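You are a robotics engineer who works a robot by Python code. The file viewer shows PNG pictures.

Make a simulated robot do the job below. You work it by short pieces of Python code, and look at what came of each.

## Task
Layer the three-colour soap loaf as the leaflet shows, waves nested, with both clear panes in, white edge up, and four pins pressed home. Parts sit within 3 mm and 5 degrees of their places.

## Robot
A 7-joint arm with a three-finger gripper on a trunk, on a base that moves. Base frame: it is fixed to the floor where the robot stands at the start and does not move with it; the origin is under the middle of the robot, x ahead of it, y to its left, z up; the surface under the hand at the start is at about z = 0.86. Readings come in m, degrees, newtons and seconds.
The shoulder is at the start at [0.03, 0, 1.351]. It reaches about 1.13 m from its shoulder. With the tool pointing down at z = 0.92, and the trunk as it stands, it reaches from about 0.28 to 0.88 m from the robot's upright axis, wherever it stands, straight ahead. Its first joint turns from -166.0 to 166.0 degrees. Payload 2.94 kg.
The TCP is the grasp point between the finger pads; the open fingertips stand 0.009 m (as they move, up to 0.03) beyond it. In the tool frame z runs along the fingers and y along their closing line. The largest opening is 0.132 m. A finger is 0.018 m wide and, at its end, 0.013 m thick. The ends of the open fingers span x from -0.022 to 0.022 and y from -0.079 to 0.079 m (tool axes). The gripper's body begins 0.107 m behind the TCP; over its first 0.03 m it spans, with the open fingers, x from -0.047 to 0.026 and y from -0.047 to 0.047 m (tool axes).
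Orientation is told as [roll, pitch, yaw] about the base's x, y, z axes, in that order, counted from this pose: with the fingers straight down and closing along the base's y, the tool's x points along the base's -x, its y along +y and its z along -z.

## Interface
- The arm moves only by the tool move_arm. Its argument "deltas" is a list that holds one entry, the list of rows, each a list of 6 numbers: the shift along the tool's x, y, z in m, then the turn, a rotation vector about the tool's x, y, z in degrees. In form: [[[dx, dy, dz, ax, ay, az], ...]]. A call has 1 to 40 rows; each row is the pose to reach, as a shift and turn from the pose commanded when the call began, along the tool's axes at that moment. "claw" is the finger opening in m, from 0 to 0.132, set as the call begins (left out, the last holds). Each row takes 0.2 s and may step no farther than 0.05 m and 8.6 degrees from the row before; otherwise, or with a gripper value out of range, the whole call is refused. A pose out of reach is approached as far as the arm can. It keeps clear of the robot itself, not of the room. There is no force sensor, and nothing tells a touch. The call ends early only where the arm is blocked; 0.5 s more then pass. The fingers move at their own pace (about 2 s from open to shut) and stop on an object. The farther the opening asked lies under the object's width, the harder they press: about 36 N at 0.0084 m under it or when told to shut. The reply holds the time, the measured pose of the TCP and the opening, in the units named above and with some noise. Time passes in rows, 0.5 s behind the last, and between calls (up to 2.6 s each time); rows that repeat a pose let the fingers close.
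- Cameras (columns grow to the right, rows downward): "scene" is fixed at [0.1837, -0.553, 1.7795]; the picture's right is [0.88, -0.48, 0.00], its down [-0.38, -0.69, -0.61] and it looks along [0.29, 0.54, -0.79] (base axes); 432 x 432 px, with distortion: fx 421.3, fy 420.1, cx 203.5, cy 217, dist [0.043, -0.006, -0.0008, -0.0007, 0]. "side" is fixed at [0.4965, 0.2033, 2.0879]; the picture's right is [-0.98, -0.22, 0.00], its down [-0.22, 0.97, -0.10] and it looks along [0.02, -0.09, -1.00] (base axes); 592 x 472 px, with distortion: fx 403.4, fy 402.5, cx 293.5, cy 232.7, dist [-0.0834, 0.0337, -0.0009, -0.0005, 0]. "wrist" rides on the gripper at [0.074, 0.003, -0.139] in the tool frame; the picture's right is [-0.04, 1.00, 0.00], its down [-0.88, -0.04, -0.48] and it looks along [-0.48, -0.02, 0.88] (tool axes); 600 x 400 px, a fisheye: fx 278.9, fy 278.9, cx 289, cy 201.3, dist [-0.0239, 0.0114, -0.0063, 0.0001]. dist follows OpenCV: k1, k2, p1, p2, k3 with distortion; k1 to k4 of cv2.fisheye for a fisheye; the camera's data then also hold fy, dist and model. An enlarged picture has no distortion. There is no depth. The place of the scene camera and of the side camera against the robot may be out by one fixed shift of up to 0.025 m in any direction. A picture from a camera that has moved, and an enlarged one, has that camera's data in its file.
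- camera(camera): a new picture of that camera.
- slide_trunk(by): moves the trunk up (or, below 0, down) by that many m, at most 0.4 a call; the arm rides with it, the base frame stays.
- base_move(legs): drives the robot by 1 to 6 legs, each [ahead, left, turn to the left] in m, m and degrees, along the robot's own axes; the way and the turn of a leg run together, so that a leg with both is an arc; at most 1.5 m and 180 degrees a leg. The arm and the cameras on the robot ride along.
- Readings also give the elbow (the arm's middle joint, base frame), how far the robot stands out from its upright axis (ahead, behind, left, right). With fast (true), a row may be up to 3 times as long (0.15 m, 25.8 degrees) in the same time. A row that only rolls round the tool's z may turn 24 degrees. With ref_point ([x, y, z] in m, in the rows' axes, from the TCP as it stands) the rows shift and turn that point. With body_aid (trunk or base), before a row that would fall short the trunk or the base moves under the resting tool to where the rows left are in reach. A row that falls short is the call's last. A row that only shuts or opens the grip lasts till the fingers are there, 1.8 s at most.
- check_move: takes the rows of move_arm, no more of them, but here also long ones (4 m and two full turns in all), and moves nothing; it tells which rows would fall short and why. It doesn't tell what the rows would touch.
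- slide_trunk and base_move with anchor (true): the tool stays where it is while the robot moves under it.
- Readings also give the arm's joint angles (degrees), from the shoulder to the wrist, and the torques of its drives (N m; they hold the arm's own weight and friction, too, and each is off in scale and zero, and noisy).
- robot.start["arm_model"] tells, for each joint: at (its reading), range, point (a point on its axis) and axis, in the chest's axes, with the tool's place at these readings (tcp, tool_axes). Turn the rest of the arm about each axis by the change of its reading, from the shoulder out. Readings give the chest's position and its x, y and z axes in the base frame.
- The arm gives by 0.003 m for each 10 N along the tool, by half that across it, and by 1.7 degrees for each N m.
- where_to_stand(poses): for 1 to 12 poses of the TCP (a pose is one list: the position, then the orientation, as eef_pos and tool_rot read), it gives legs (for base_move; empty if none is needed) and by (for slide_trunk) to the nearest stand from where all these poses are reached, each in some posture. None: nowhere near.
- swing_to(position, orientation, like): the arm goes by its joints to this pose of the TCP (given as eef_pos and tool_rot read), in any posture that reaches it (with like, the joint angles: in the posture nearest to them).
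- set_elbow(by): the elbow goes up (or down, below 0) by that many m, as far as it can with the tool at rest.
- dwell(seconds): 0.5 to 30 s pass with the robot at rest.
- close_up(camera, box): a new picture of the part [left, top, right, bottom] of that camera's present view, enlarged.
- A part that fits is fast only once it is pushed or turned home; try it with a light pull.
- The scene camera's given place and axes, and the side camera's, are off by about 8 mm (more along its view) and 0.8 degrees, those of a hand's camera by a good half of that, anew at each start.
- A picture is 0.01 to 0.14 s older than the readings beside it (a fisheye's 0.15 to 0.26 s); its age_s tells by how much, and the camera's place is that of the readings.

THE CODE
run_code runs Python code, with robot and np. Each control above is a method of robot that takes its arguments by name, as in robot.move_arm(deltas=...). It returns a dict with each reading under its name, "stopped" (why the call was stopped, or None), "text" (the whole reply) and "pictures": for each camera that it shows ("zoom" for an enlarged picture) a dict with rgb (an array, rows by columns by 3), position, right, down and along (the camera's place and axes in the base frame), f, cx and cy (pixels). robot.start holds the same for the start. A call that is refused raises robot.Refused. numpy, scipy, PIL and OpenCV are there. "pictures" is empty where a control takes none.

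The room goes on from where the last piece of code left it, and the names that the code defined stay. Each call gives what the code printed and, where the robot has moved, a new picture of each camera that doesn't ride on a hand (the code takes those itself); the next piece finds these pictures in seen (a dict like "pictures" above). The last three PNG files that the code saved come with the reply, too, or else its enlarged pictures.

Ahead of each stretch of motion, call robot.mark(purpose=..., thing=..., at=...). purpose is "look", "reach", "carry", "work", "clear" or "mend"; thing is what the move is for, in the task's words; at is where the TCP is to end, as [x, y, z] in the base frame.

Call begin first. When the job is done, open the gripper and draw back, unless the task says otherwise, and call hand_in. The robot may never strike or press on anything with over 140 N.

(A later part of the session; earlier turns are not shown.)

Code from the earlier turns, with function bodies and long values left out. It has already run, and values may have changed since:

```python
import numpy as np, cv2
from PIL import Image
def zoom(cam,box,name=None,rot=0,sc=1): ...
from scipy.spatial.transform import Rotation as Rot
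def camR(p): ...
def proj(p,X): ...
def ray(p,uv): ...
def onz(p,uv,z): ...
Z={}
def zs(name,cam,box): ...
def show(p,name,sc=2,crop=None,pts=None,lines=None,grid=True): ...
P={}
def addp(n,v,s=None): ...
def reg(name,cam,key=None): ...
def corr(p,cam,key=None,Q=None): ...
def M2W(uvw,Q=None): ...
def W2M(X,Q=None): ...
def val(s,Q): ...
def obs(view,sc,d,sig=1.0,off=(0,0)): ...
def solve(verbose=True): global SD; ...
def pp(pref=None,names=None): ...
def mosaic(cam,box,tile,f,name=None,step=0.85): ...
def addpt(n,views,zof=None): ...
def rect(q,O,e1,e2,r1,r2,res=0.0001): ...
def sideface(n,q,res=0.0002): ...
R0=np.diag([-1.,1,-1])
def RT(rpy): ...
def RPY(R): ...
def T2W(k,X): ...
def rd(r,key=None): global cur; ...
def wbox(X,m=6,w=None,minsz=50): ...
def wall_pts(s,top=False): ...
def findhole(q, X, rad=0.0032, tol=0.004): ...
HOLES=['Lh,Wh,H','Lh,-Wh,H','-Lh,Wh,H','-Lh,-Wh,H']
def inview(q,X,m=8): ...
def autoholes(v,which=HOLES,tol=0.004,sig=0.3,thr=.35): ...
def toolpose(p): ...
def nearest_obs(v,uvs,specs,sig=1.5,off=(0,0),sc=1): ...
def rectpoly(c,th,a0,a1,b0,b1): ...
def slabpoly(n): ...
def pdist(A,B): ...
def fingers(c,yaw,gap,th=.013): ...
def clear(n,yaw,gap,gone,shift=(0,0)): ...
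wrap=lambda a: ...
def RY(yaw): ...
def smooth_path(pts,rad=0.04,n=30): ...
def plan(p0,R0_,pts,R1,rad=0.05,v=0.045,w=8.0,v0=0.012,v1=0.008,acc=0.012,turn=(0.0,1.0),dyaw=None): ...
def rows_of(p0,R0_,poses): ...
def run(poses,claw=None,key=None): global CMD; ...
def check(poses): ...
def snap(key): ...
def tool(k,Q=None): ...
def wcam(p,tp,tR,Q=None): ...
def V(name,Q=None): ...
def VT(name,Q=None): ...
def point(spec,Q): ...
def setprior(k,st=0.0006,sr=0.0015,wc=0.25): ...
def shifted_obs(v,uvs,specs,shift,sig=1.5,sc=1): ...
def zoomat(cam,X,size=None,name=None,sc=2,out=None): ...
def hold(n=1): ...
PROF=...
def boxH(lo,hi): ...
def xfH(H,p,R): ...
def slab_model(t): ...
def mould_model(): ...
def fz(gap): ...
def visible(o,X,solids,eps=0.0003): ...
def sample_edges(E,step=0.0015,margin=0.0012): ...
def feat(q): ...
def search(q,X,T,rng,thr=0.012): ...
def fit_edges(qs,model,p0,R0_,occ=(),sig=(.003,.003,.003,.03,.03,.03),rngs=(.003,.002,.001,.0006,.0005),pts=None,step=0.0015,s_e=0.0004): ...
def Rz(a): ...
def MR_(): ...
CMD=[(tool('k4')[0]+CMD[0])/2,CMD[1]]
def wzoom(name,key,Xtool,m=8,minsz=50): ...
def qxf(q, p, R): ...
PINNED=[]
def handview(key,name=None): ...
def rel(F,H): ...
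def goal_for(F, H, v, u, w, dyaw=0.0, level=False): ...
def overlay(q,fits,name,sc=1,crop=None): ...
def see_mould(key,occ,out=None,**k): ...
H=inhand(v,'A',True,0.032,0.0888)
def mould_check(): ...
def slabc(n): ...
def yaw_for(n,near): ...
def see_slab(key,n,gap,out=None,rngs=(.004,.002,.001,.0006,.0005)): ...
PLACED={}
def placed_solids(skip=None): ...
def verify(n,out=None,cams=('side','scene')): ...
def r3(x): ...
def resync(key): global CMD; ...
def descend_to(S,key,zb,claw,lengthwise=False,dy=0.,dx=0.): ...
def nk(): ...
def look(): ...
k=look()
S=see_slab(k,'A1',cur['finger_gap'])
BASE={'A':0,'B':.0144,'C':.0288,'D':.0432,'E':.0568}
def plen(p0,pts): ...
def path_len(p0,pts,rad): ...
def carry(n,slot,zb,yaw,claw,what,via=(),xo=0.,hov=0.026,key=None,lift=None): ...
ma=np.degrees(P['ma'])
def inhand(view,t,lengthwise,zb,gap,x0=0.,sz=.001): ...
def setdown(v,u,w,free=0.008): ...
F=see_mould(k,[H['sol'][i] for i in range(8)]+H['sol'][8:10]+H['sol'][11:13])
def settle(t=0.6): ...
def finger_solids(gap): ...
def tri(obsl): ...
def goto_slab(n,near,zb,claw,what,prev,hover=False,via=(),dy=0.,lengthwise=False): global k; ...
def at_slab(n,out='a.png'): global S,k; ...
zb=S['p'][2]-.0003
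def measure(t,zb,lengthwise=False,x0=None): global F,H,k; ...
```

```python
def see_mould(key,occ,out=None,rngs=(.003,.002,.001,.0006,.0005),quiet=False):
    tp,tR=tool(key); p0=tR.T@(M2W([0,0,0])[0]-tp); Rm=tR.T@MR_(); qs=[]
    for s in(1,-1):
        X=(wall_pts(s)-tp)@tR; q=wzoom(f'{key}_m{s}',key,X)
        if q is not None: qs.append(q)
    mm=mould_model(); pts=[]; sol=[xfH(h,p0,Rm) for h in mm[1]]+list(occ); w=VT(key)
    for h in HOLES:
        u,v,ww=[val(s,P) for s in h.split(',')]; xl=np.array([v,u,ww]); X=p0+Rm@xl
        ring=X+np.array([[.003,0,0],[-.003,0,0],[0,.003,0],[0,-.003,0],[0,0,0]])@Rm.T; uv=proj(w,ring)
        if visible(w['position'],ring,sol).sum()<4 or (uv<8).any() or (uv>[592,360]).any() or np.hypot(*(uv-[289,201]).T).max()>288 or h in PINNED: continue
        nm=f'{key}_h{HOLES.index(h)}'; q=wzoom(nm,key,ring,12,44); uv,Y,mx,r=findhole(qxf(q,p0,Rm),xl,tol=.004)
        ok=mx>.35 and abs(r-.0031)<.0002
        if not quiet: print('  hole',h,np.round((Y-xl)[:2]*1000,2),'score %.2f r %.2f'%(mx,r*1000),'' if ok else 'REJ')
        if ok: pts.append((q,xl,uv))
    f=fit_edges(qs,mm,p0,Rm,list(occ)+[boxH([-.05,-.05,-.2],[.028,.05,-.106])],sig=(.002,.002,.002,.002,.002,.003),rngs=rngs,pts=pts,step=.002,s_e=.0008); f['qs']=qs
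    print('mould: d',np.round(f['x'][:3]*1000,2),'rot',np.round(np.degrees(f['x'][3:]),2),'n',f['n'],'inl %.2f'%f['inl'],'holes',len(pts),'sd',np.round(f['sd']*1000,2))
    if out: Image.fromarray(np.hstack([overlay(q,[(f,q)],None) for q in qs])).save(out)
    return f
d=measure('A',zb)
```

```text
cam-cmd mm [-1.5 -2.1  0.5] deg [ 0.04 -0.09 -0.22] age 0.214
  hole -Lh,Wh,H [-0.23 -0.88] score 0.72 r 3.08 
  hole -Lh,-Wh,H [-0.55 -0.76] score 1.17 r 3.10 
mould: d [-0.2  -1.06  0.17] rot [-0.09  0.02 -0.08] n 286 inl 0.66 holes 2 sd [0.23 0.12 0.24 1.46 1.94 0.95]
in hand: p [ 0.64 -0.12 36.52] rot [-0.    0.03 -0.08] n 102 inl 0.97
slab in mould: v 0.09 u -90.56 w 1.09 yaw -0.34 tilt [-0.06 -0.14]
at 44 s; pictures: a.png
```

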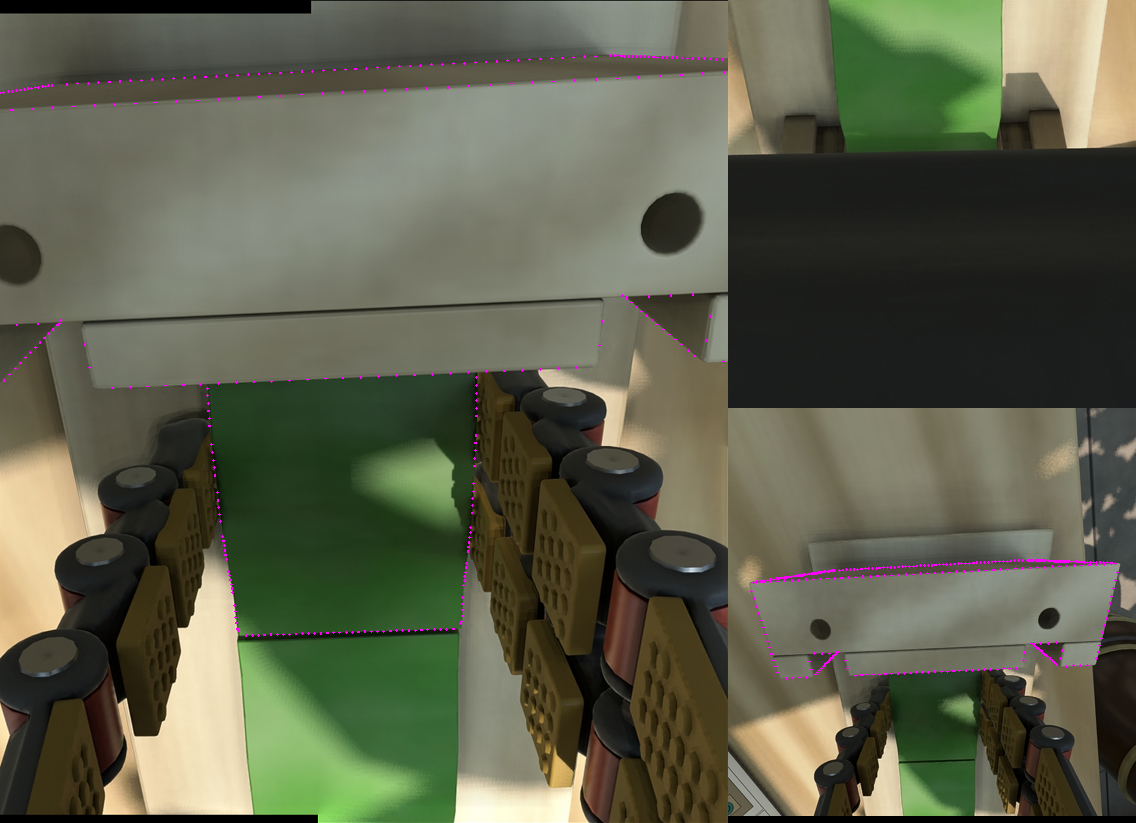

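```python
def goto_slab(n,near,zb,claw,what,prev,rel_claw=0.066,hover=False,via=(),dy=0.):
    robot.mark(purpose='clear',thing=prev,at=r3([CMD[0][0],CMD[0][1],1.025]))
    run(hold(1),claw=rel_claw)
    CMD[0]=(CMD[0]+np.array(cur['eef_pos']))/2; CMD[1]=Rot.from_rotvec(Rot.from_matrix(RT(cur['tool_rot'])@CMD[1].T).as_rotvec()/2).as_matrix()@CMD[1]
    Rg=RY(yaw_for(n,near)); c=slabc(n)+Rg@np.array([0,dy,-zb]); robot.mark(purpose='reach',thing=what,at=r3(c))
    p0=CMD[0]; zt=max(1.025,p0[2]+.06); end=c+[0,0,.04] if hover else c
    pts=[[p0[0],p0[1],zt]]+[[a,b,zt] for a,b in via]+[[c[0],c[1],zt-.015],end]; rad=[0,.04]+[.1]*len(via)+[.06,0]
    L=path_len(p0,pts,rad); s0=max(.025,P['mz']+.085+.03+.012-p0[2])
    ps=plan(*CMD,pts,Rg,rad=rad,v0=.006,v1=.006 if hover else .003,acc=.010,turn=(s0/L,(L-(.04 if hover else .085))/L))
    run(ps,claw=None if claw==rel_claw else claw)
PLACED['A2']=(0.0001,-0.0905,0)
goto_slab('B3',1.1,0.031,0.097,'yellow wave slab','green bottom slab',hover=True)
at_slab('B3'); verify('A2','b.png');
```

```text
t 45.2 pos [0.5357, -0.2696, 0.9119] rot [0.0, -0.2, 85.3] gap 0.0663 stop None j [40.2, 48.7, 28.7, 69.3, 0.3, 33.1, -126.0]
   rows 1 reading-cmd mm [-1.7  1.2 -1.6] deg [ 0.2  -0.02 -0.19]
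t 51.4 pos [0.5817, 0.5818, 0.9339] rot [0.1, -0.1, 1.2] gap 0.0972 stop None j [-37.7, 49.7, 27.1, 64.7, 0.0, 37.9, 36.3]
   rows 26 reading-cmd mm [ 0.1  0.4 -1.4] deg [ 0.1  -0.1   0.21]
t 51.9 pos [0.5815, 0.5818, 0.9337] rot [-0.1, -0.1, 1.3] gap 0.0972 stop None j [-37.7, 49.8, 27.1, 64.7, 0.0, 37.9, 36.3]
   cam-cmd mm [-0.3  1.3 -1. ] deg [-0.02 -0.01  0.26] age 0.215
B3 seen: d [-0.08  0.35 -0.28] rot [-0.08  0.   -0.21] n 172 inl 0.92 tool frame [ 0.3 -0.8 70. ]
angle in tool 0.50
A2 placed at v -0.25 u -90.10 w 0.66 yaw -0.26 tilt [ 0.05 -0.21] n 360 inl 0.81
at 52 s; pictures: scene, side, a.png, b.png
```

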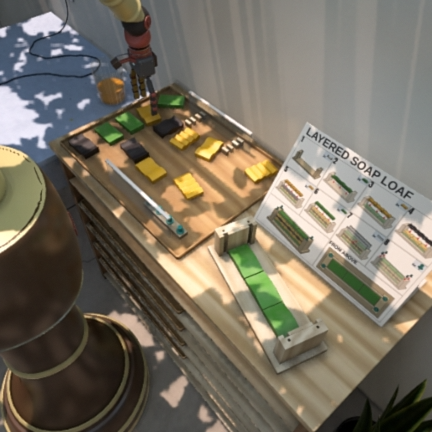

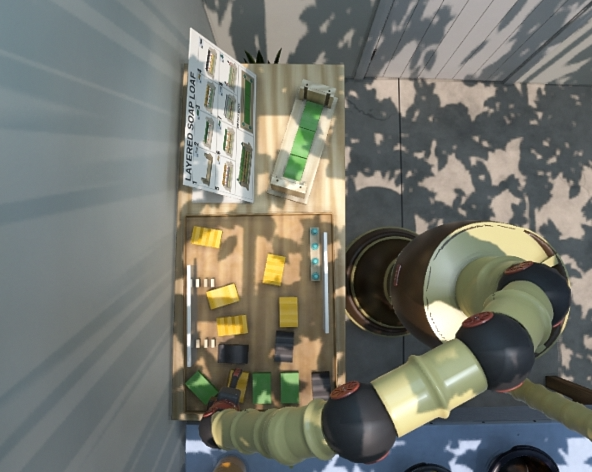

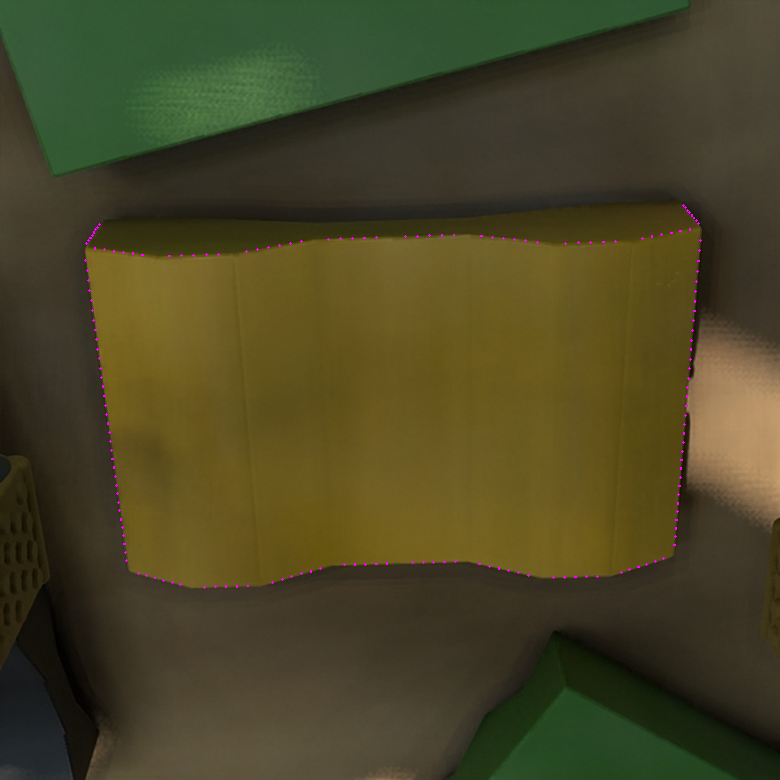

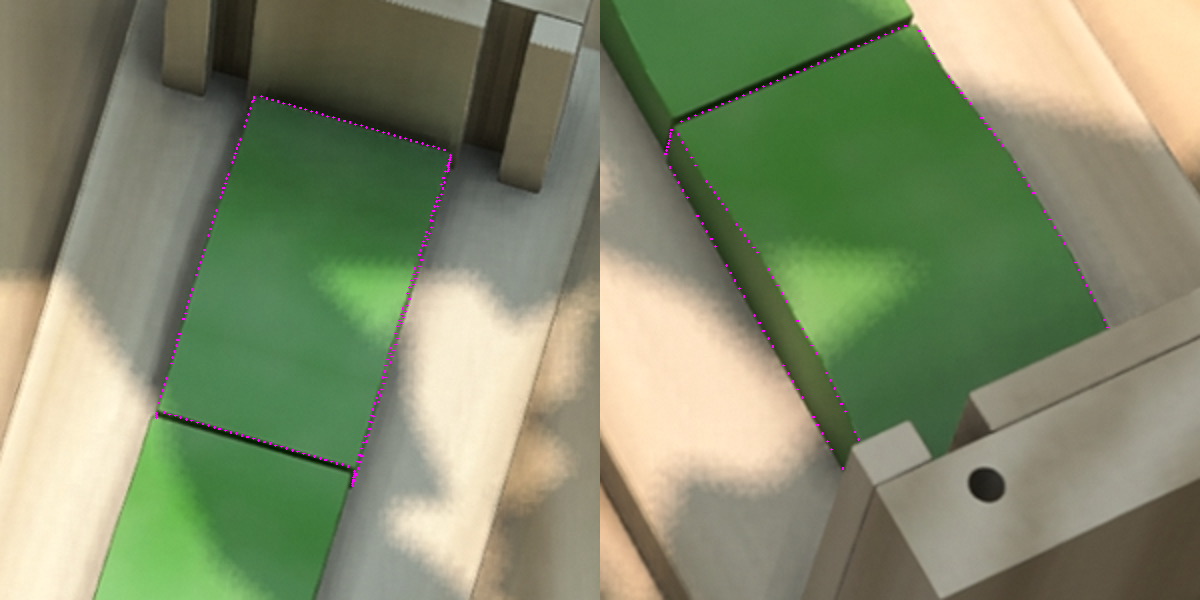

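```python
PLACED['A2']=(-0.0002,-0.0901,0)
r=descend_to(S,k,0.031,None,lengthwise=True); at_slab('B3'); show(Z[k],'b.png',1.5)
```

```text
t 53.2 pos [0.5808, 0.5801, 0.8952] rot [0.0, 0.0, 0.8] gap 0.0972 stop None j [-37.6, 53.7, 27.5, 62.5, 0.0, 36.0, 36.7]
   rows 4 reading-cmd mm [-0.5 -1.2  0.2] deg [-0.   -0.    0.02]
t 53.7 pos [0.5806, 0.5802, 0.8953] rot [0.0, 0.0, 0.8] gap 0.0972 stop None j [-37.6, 53.7, 27.5, 62.5, 0.0, 36.0, 36.7]
   cam-cmd mm [-0.5 -2.   0.6] deg [-0.13  0.03 -0.13] age 0.218
B3 seen: d [0.09 0.69 0.38] rot [-0.12 -0.02 -0.29] n 172 inl 0.95 tool frame [-0.3  1.7 30.8]
angle in tool 0.03
at 54 s; pictures: scene, side, a.png, b.png
```

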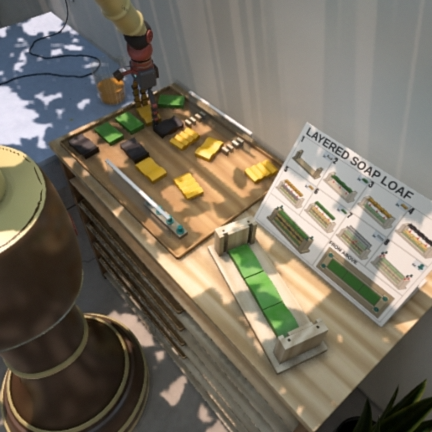

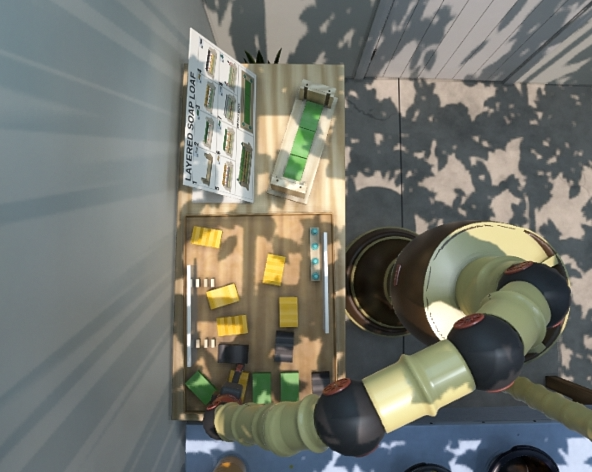

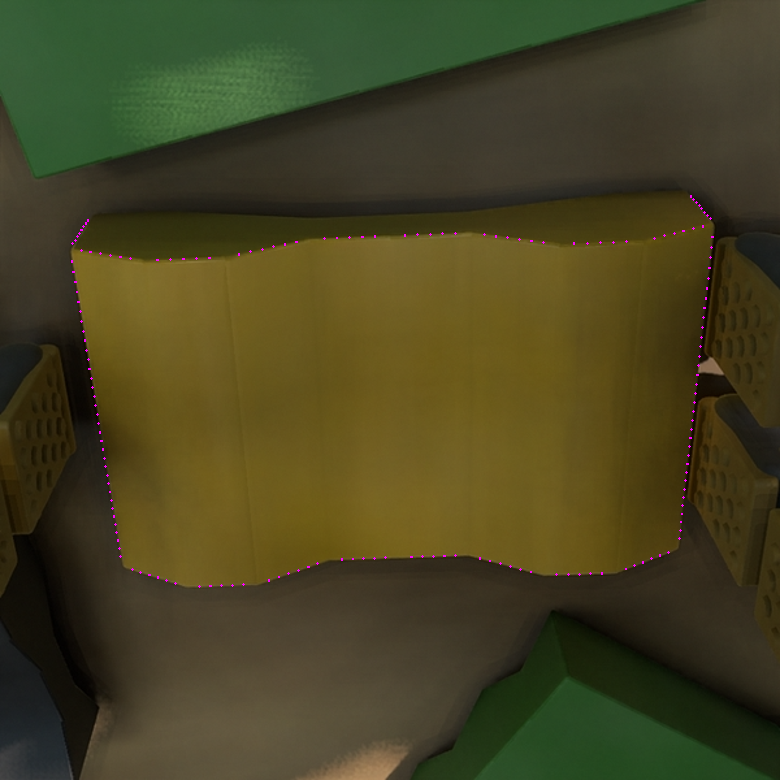

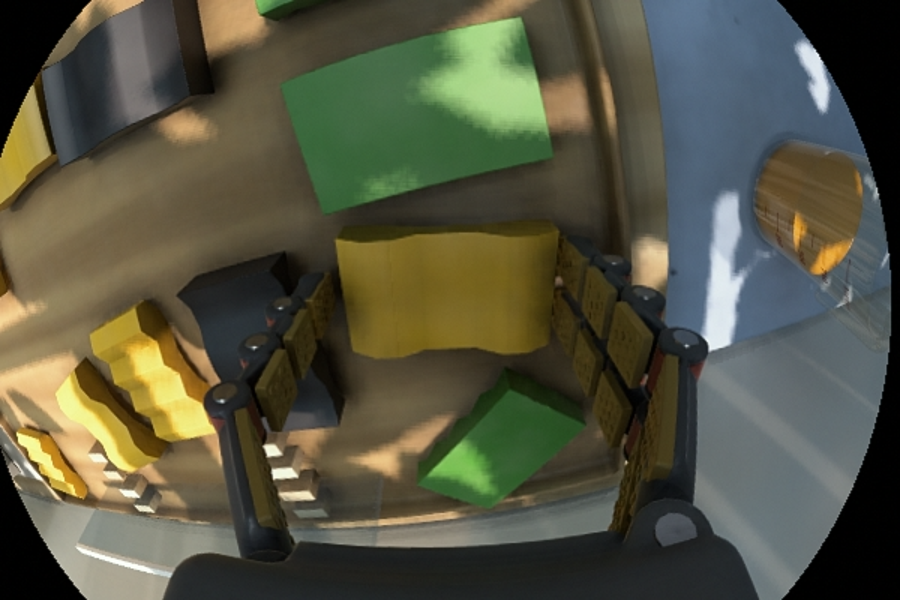

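```python
zb=S['p'][2]
r=carry('B3',0,zb,ma,0.0825,'yellow wave slab',key=k,hov=0.016)
settle(); d=measure('B',zb,True)
```

```text
t 60.8 pos [0.5399, -0.1797, 0.9354] rot [-0.1, 0.2, -4.7] gap 0.0889 stop None j [33.4, 39.7, 33.4, 77.9, 0.1, 28.9, -29.0]
   rows 25 reading-cmd mm [-3.4  1.5 -1.7] deg [-0.08  0.21 -0.33]
t 61.4 pos [0.5399, -0.1799, 0.9354] rot [-0.1, 0.2, -4.7] gap 0.0889 stop None j [33.5, 40.4, 31.9, 79.0, 0.2, 28.6, -29.1]
   cam-cmd mm [-2.5  1.1 -0.7] deg [-0.06  0.06 -0.33] age 0.219
  hole Lh,Wh,H [ 0.71 -0.04] score 0.81 r 3.09 
  hole Lh,-Wh,H [0.66 0.28] score 1.11 r 3.09 
  hole -Lh,Wh,H [ 0.81 -1.06] score 1.01 r 3.03 
  hole -Lh,-Wh,H [ 0.56 -1.24] score 1.21 r 3.09 
mould: d [ 0.13 -0.41  0.46] rot [-0.05  0.15 -0.04] n 801 inl 0.62 holes 4 sd [0.05 0.07 0.02 0.55 0.55 0.4 ]
in hand: p [-0.39 -0.11 31.36] rot [ 0.36 -0.03 -0.02] n 172 inl 0.94
slab in mould: v -3.00 u 1.17 w 28.09 yaw -0.31 tilt [0.34 0.01]
at 61 s; pictures: scene, side, a.png
```

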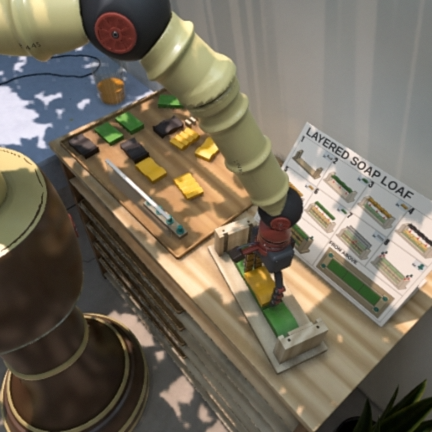

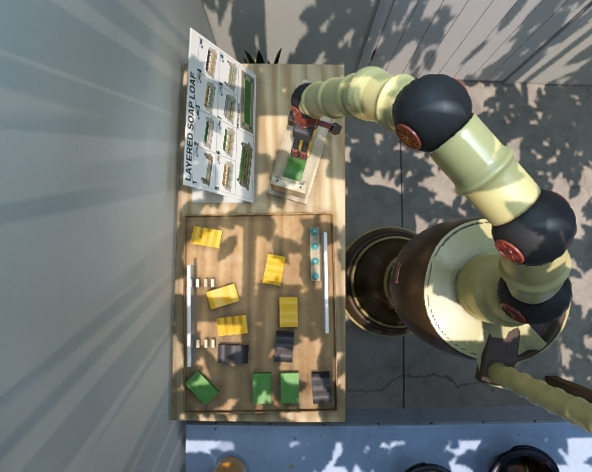

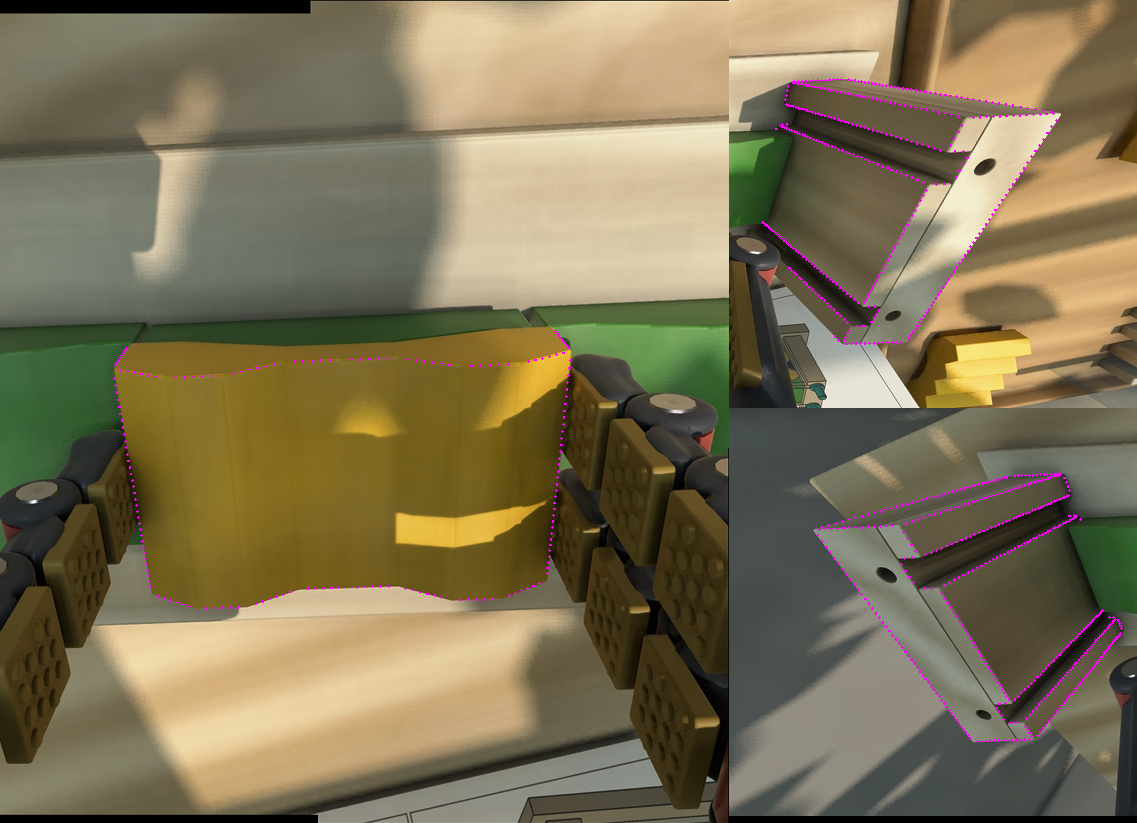

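```python
def nudge_cmd(g=0.3):
    CMD[0]=CMD[0]+g*(np.array(cur['eef_pos'])-CMD[0]); CMD[1]=Rot.from_rotvec(g*Rot.from_matrix(RT(cur['tool_rot'])@CMD[1].T).as_rotvec()).as_matrix()@CMD[1]
def resync(key): nudge_cmd(0.3)
nudge_cmd(0.8)
r=setdown(0.0003,0.0002,BASE['B']+0.0005); settle(.5); d=measure('B',zb,True); print(cur['joint torques'])
```

```text
t 62.4 pos [0.5443, -0.1809, 0.9235] rot [-0.1, -0.1, -4.0] gap 0.0889 stop None j [33.3, 42.0, 31.9, 77.6, 0.2, 28.1, -29.5]
   rows 4 reading-cmd mm [0.5 0.5 1. ] deg [-0.04 -0.26  0.32]
t 62.9 pos [0.5444, -0.1809, 0.9235] rot [-0.1, 0.0, -4.0] gap 0.0889 stop None j [33.3, 42.1, 31.8, 77.5, 0.1, 28.2, -29.5]
   cam-cmd mm [-0.6  0.3  1.5] deg [-0.11 -0.2   0.15] age 0.201
  hole Lh,Wh,H [-0.68 -0.23] score 0.81 r 3.07 
  hole Lh,-Wh,H [-0.57 -0.13] score 1.13 r 3.07 
  hole -Lh,Wh,H [-0.02 -0.3 ] score 1.00 r 3.06 
  hole -Lh,-Wh,H [-0.1  -0.55] score 1.20 r 3.13 
mould: d [-0.55 -0.16  0.08] rot [-0.06  0.1   0.06] n 1256 inl 0.44 holes 4 sd [0.04 0.07 0.02 0.48 0.51 0.37]
in hand: p [-0.37 -0.11 31.34] rot [ 0.4  -0.01 -0.06] n 172 inl 0.95
slab in mould: v 1.39 u 0.17 w 16.40 yaw 0.17 tilt [0.28 0.08]
[-0.36, -42.19, -23.42, -9.28, -0.01, -0.4, 0.06]
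at 63 s; pictures: scene, side, a.png
```

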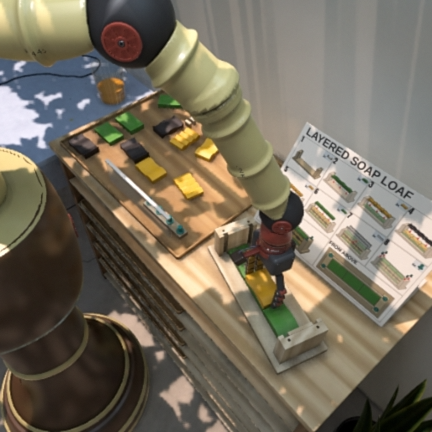

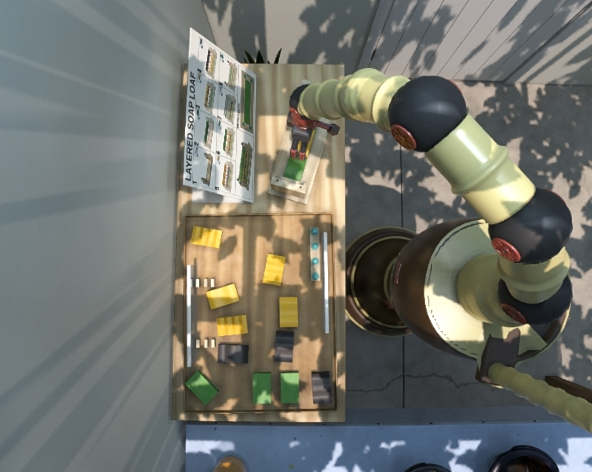

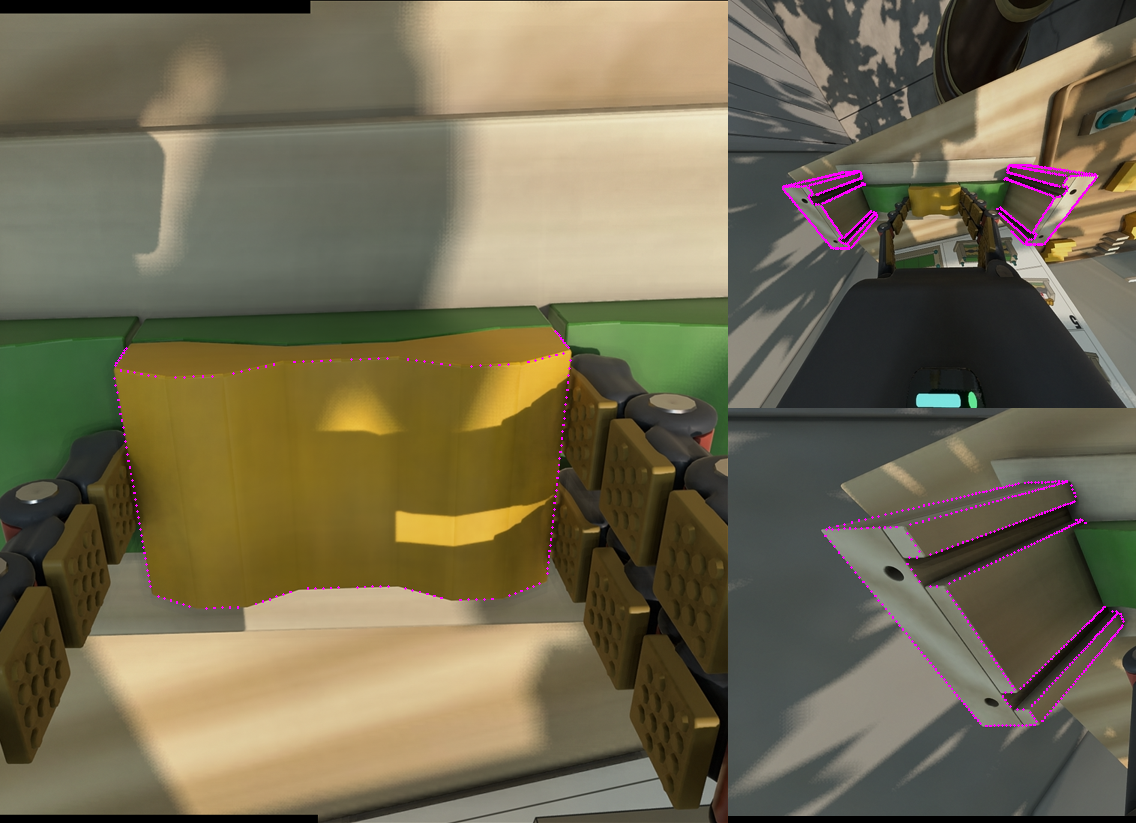

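```python
q=wzoom('tmp',k,np.array([[.03,-.048,.04],[.02,-.02,.01]]),4); show(q,'a.png',1.7)
q=zoomat('scene',M2W([0,-.02,.02])[0],out='b.png',sc=2.4)
```

```text
at 63 s; pictures: a.png, b.png
```

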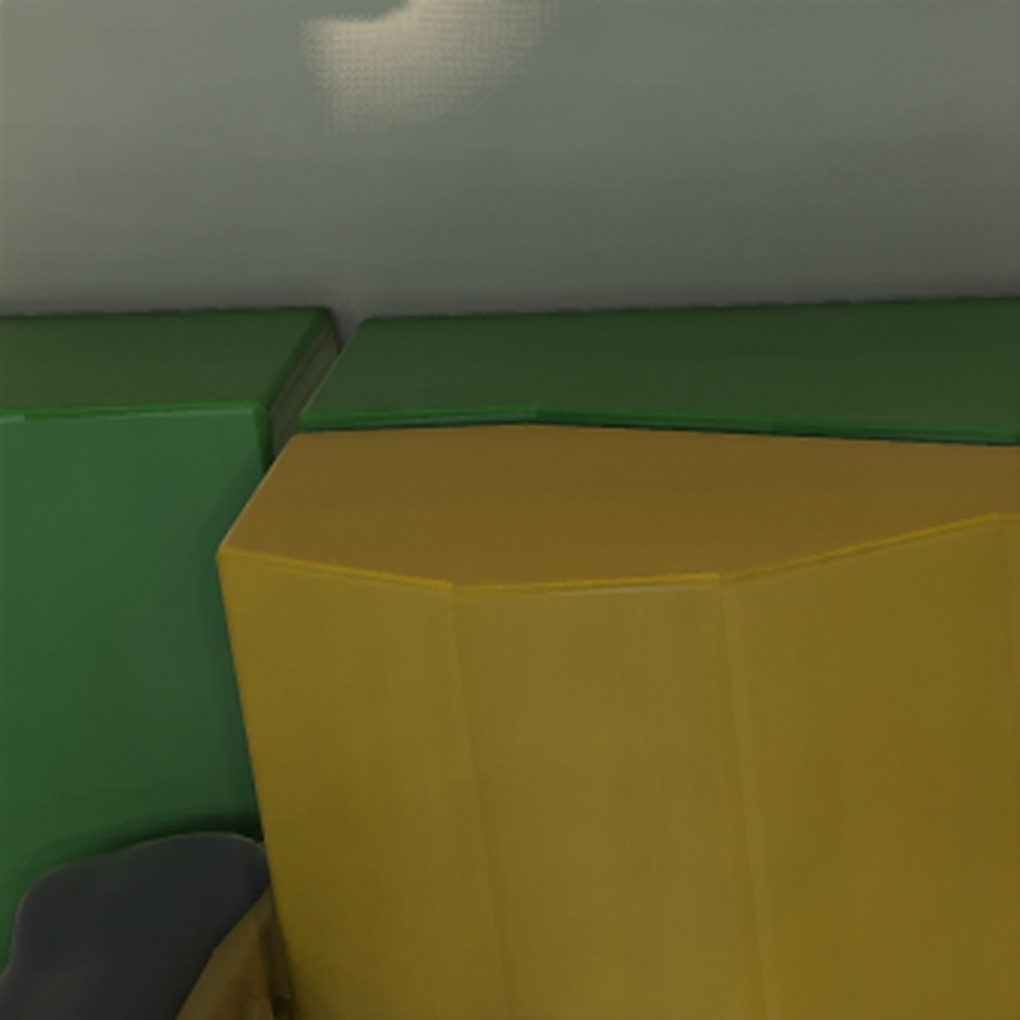

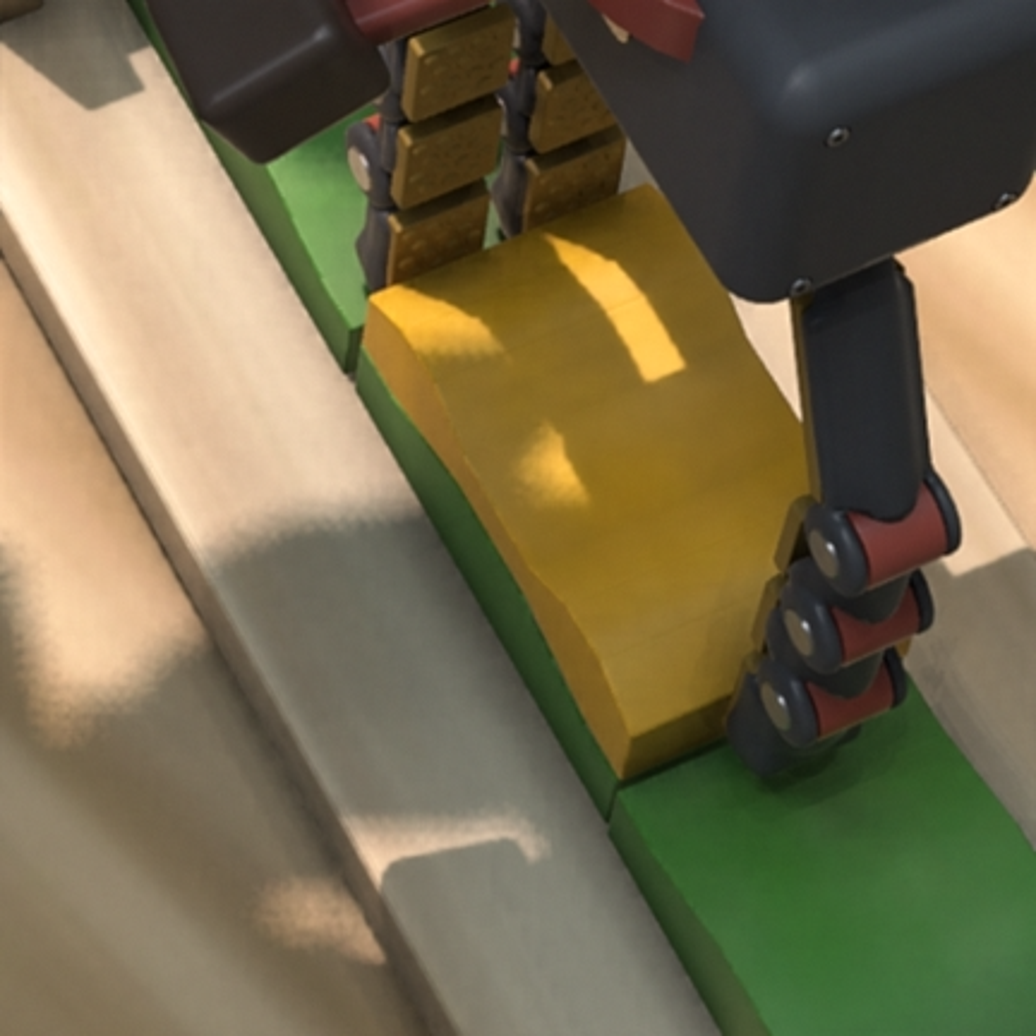

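```python
PLACED['B3']=(0.0012,0.0002,0.015)
print(clear('B2',yaw_for('B2',103),0.097,['A1','A2','A3','B3']))
goto_slab('B2',103,0.0370,0.097,'yellow wave slab','yellow wave slab',rel_claw=0.097)
at_slab('B2'); verify('B3','b.png');
```

```text
[(43.7, 'paneN'), (47.4, 'C1')]
t 63.9 pos [0.5445, -0.1822, 0.9219] rot [0.0, 0.0, -4.1] gap 0.097 stop None j [33.4, 42.2, 31.8, 77.5, 0.2, 28.2, -29.6]
   rows 1 reading-cmd mm [ 0.7 -0.8 -0.6] deg [ 0.07 -0.17  0.22]
t 69.6 pos [0.4807, 0.334, 0.9021] rot [-0.2, 0.1, 103.0] gap 0.097 stop None j [-21.6, 31.6, 41.6, 94.0, -0.7, 12.3, -80.9]
   rows 23 reading-cmd mm [ 2.2 -0.4  0.8] deg [-0.05 -0.22 -0.06]
t 70.1 pos [0.4802, 0.3341, 0.9021] rot [-0.1, 0.2, 103.0] gap 0.097 stop None j [-21.6, 31.6, 41.6, 94.0, -0.8, 12.3, -80.7]
   cam-cmd mm [ 0.3 -0.6  1.1] deg [-0.16 -0.37 -0.09] age 0.21
B2 seen: d [-0.56  0.36  0.62] rot [-0.01  0.13 -0.02] n 206 inl 0.96 tool frame [-0.3  1.5 37.3]
angle in tool -0.06
B3 placed at v 1.46 u 0.02 w 16.89 yaw 0.24 tilt [-0.34 -0.09] n 429 inl 0.69
at 70 s; pictures: scene, side, a.png, b.png
```

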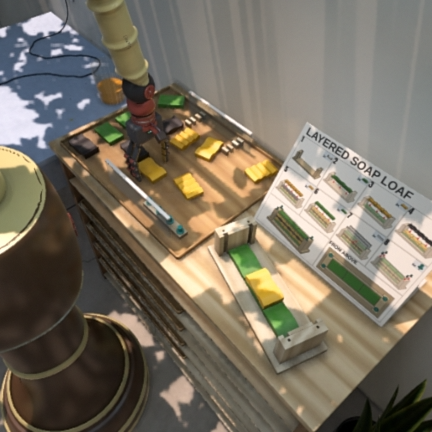

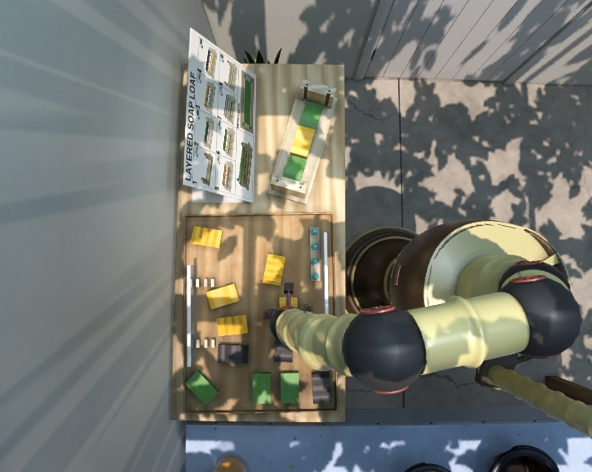

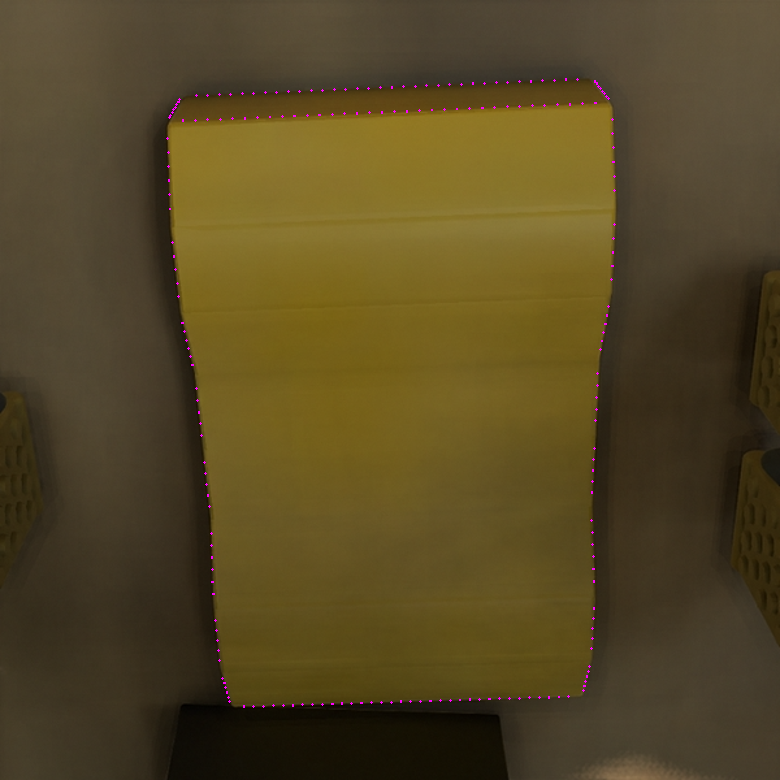

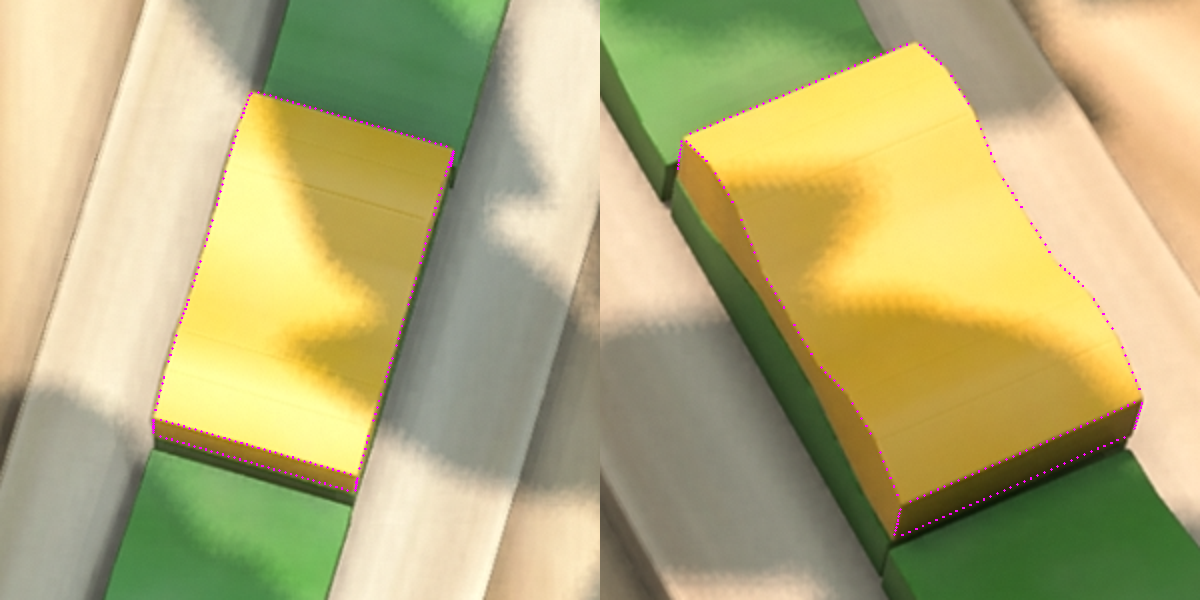

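```python
def stackside(out='a.png',v=-0.0262,top=.09,res=0.0002):
    rows=[]
    mosaic('scene',[205,222,318,368],(72,72),2520,'c_m'); reg('c_m','scene'); q=V('c_m')
    im=rect(q,M2W([0,v,0])[0],-MR_()[:,1],[0,0,1],(-.145,.145),(-.008,top),res)
    im=np.clip(255*(im/255.)**0.7,0,255).astype(np.uint8)
    for zz in np.arange(0,top-.001,.01): im[int((top-zz)/res),::8]=(255,0,255)
    Image.fromarray(im).save(out); return im
im=stackside(top=.045)
q=V('v_scene'); im=rect(q,M2W([-.0445,0,0])[0],MR_()[:,0],[0,0,1],(-.035,.035),(-.005,.045),.0001)
for zz in np.arange(0,.044,.005): im[int((.045-zz)/.0001),::8]=(255,0,255)
Image.fromarray(np.clip(255*(im/255.)**0.6,0,255).astype(np.uint8)).save('b.png')
```

```text
at 70 s; pictures: a.png, b.png
```

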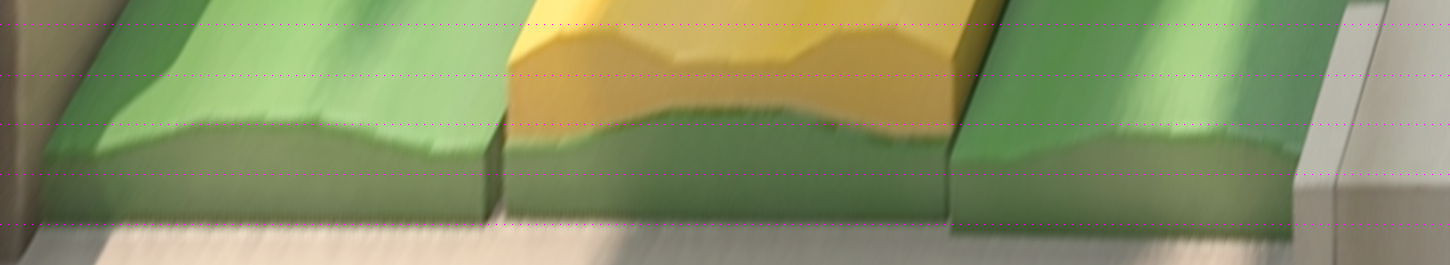

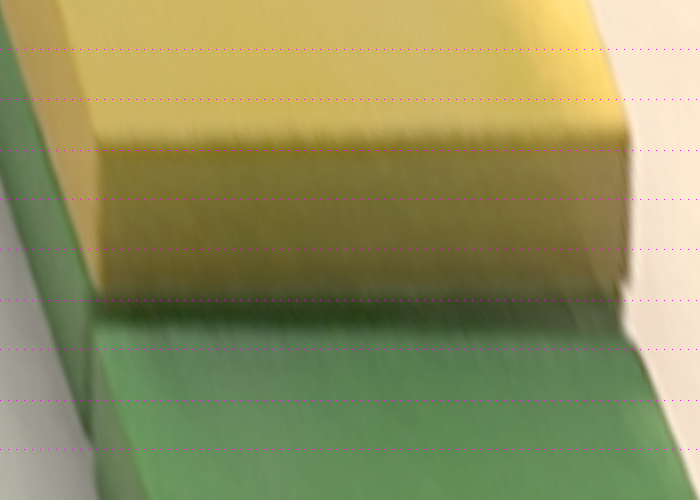

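```python
for t in PROF: PROF[t]=(PROF[t][0],[x+.75 for x in PROF[t][1]])
BASE={'A':0,'B':.0153,'C':.0306,'D':.0458,'E':.0602}
PLACED['B3']=(0.0014,0.0,0.0155)
S=see_slab(k,'B2',cur['finger_gap']); zb=S['p'][2]
r=carry('B2',1,zb,ma+90,0.047,'yellow wave slab',key=k)
settle(); d=measure('B',zb)
```

```text
B2 seen: d [-0.45  0.36 -0.26] rot [-0.01  0.09 -0.01] n 206 inl 0.97 tool frame [-0.4  1.5 38.2]
t 75.9 pos [0.5514, -0.0929, 0.9551] rot [0.0, -0.4, 85.6] gap 0.0536 stop None j [25.9, 34.4, 34.4, 84.5, 1.1, 26.4, -112.7]
   rows 18 reading-cmd mm [ 1.5  1.9 -0.4] deg [ 0.4  -0.03 -0.03]
t 76.5 pos [0.5515, -0.093, 0.955] rot [0.0, -0.5, 85.6] gap 0.0536 stop None j [26.0, 34.5, 34.4, 84.5, 1.2, 26.4, -112.8]
   cam-cmd mm [ 0.9 -0.4 -0.9] deg [ 0.31 -0.2  -0.08] age 0.222
  hole Lh,Wh,H [0.19 0.12] score 0.68 r 3.10 
  hole Lh,-Wh,H [-0.05  0.27] score 1.15 r 3.10 
mould: d [-0.15 -0.3   0.43] rot [ 0.01  0.04 -0.07] n 125 inl 0.86 holes 2 sd [0.23 0.22 0.32 1.94 1.64 1.97]
in hand: p [-0.41 -0.1  38.01] rot [ 0.09  0.05 -0.11] n 206 inl 0.90
slab in mould: v 1.37 u 88.54 w 40.38 yaw -0.09 tilt [-0.03 -0.36]
at 77 s; pictures: scene, side, a.png
```

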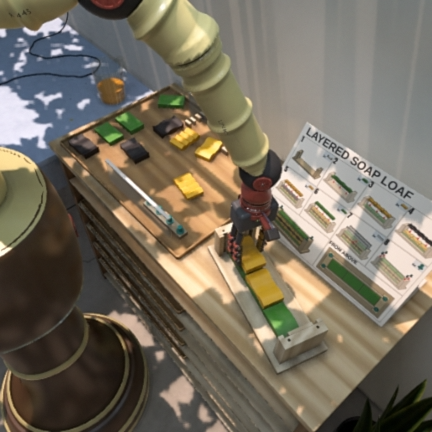

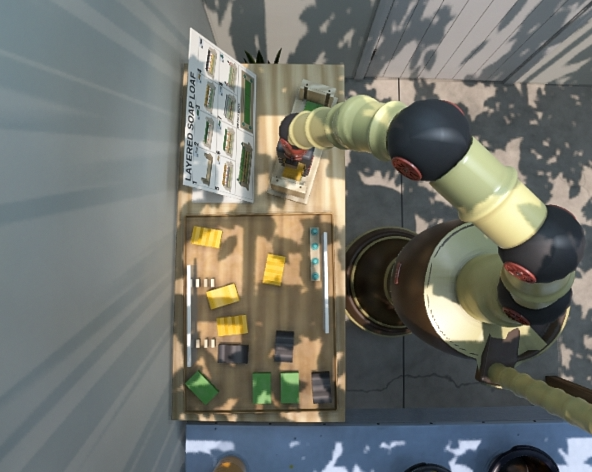

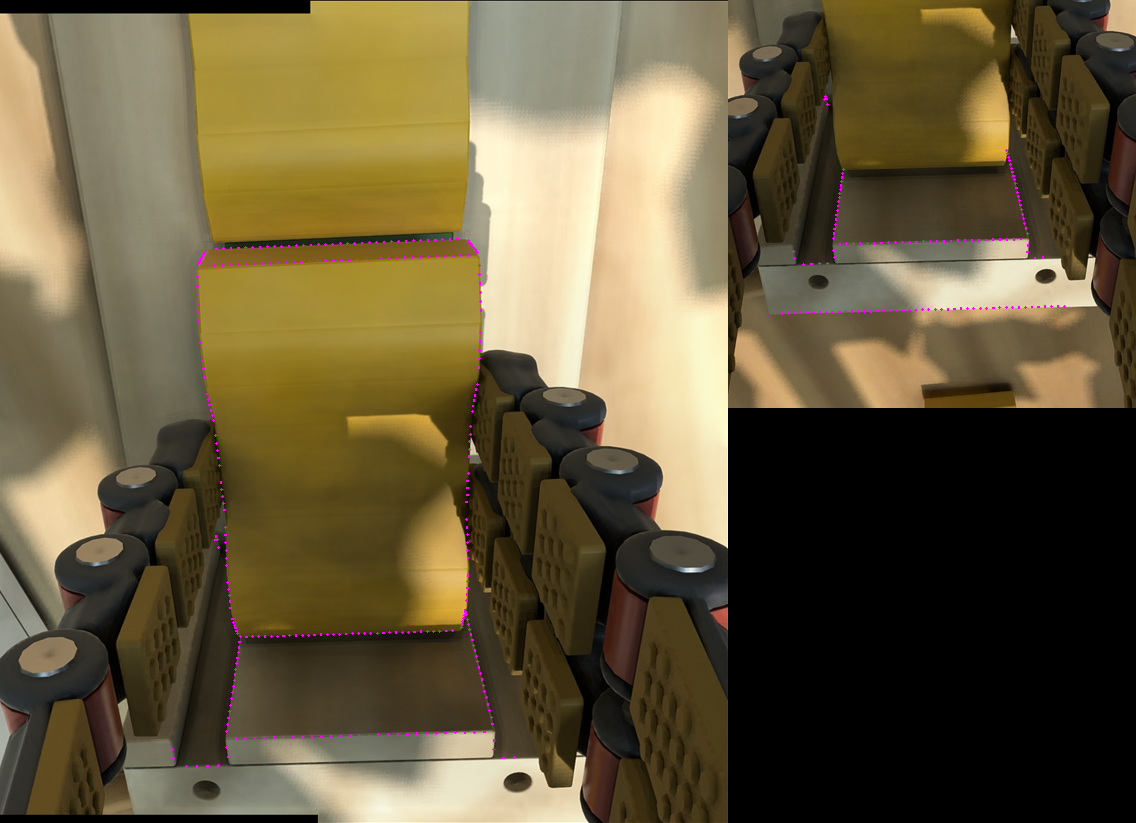

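```python
r=setdown(0.0,0.0913,BASE['B']-0.0001); settle(.5); d=measure('B',zb); print(cur['joint torques'])
```

```text
t 78.1 pos [0.5493, -0.0908, 0.9307] rot [-0.1, -0.4, 85.6] gap 0.0536 stop None j [25.8, 36.7, 35.3, 83.4, 1.2, 24.4, -112.6]
   rows 6 reading-cmd mm [0.6 1.3 0.4] deg [ 0.39 -0.13 -0.12]
t 78.6 pos [0.5493, -0.0908, 0.9306] rot [-0.1, -0.4, 85.6] gap 0.0536 stop None j [25.8, 36.7, 35.3, 83.4, 1.2, 24.4, -112.7]
   cam-cmd mm [-0.4 -0.6  1.6] deg [ 0.29 -0.31 -0.16] age 0.215
  hole Lh,Wh,H [0.29 0.34] score 0.68 r 3.10 
  hole Lh,-Wh,H [-0.33  0.56] score 1.14 r 3.11 
mould: d [-0.32 -0.83  0.93] rot [ 0.01  0.05 -0.09] n 145 inl 0.88 holes 2 sd [0.25 0.22 0.31 1.93 1.54 2.13]
in hand: p [-0.46 -0.09 38.16] rot [ 0.08  0.02 -0.06] n 171 inl 0.95
slab in mould: v -0.92 u 91.19 w 16.14 yaw -0.02 tilt [-0.15 -0.33]
[0.16, -41.05, -23.03, -8.22, -0.09, -0.15, 0.01]
at 79 s; pictures: scene, side, a.png
```

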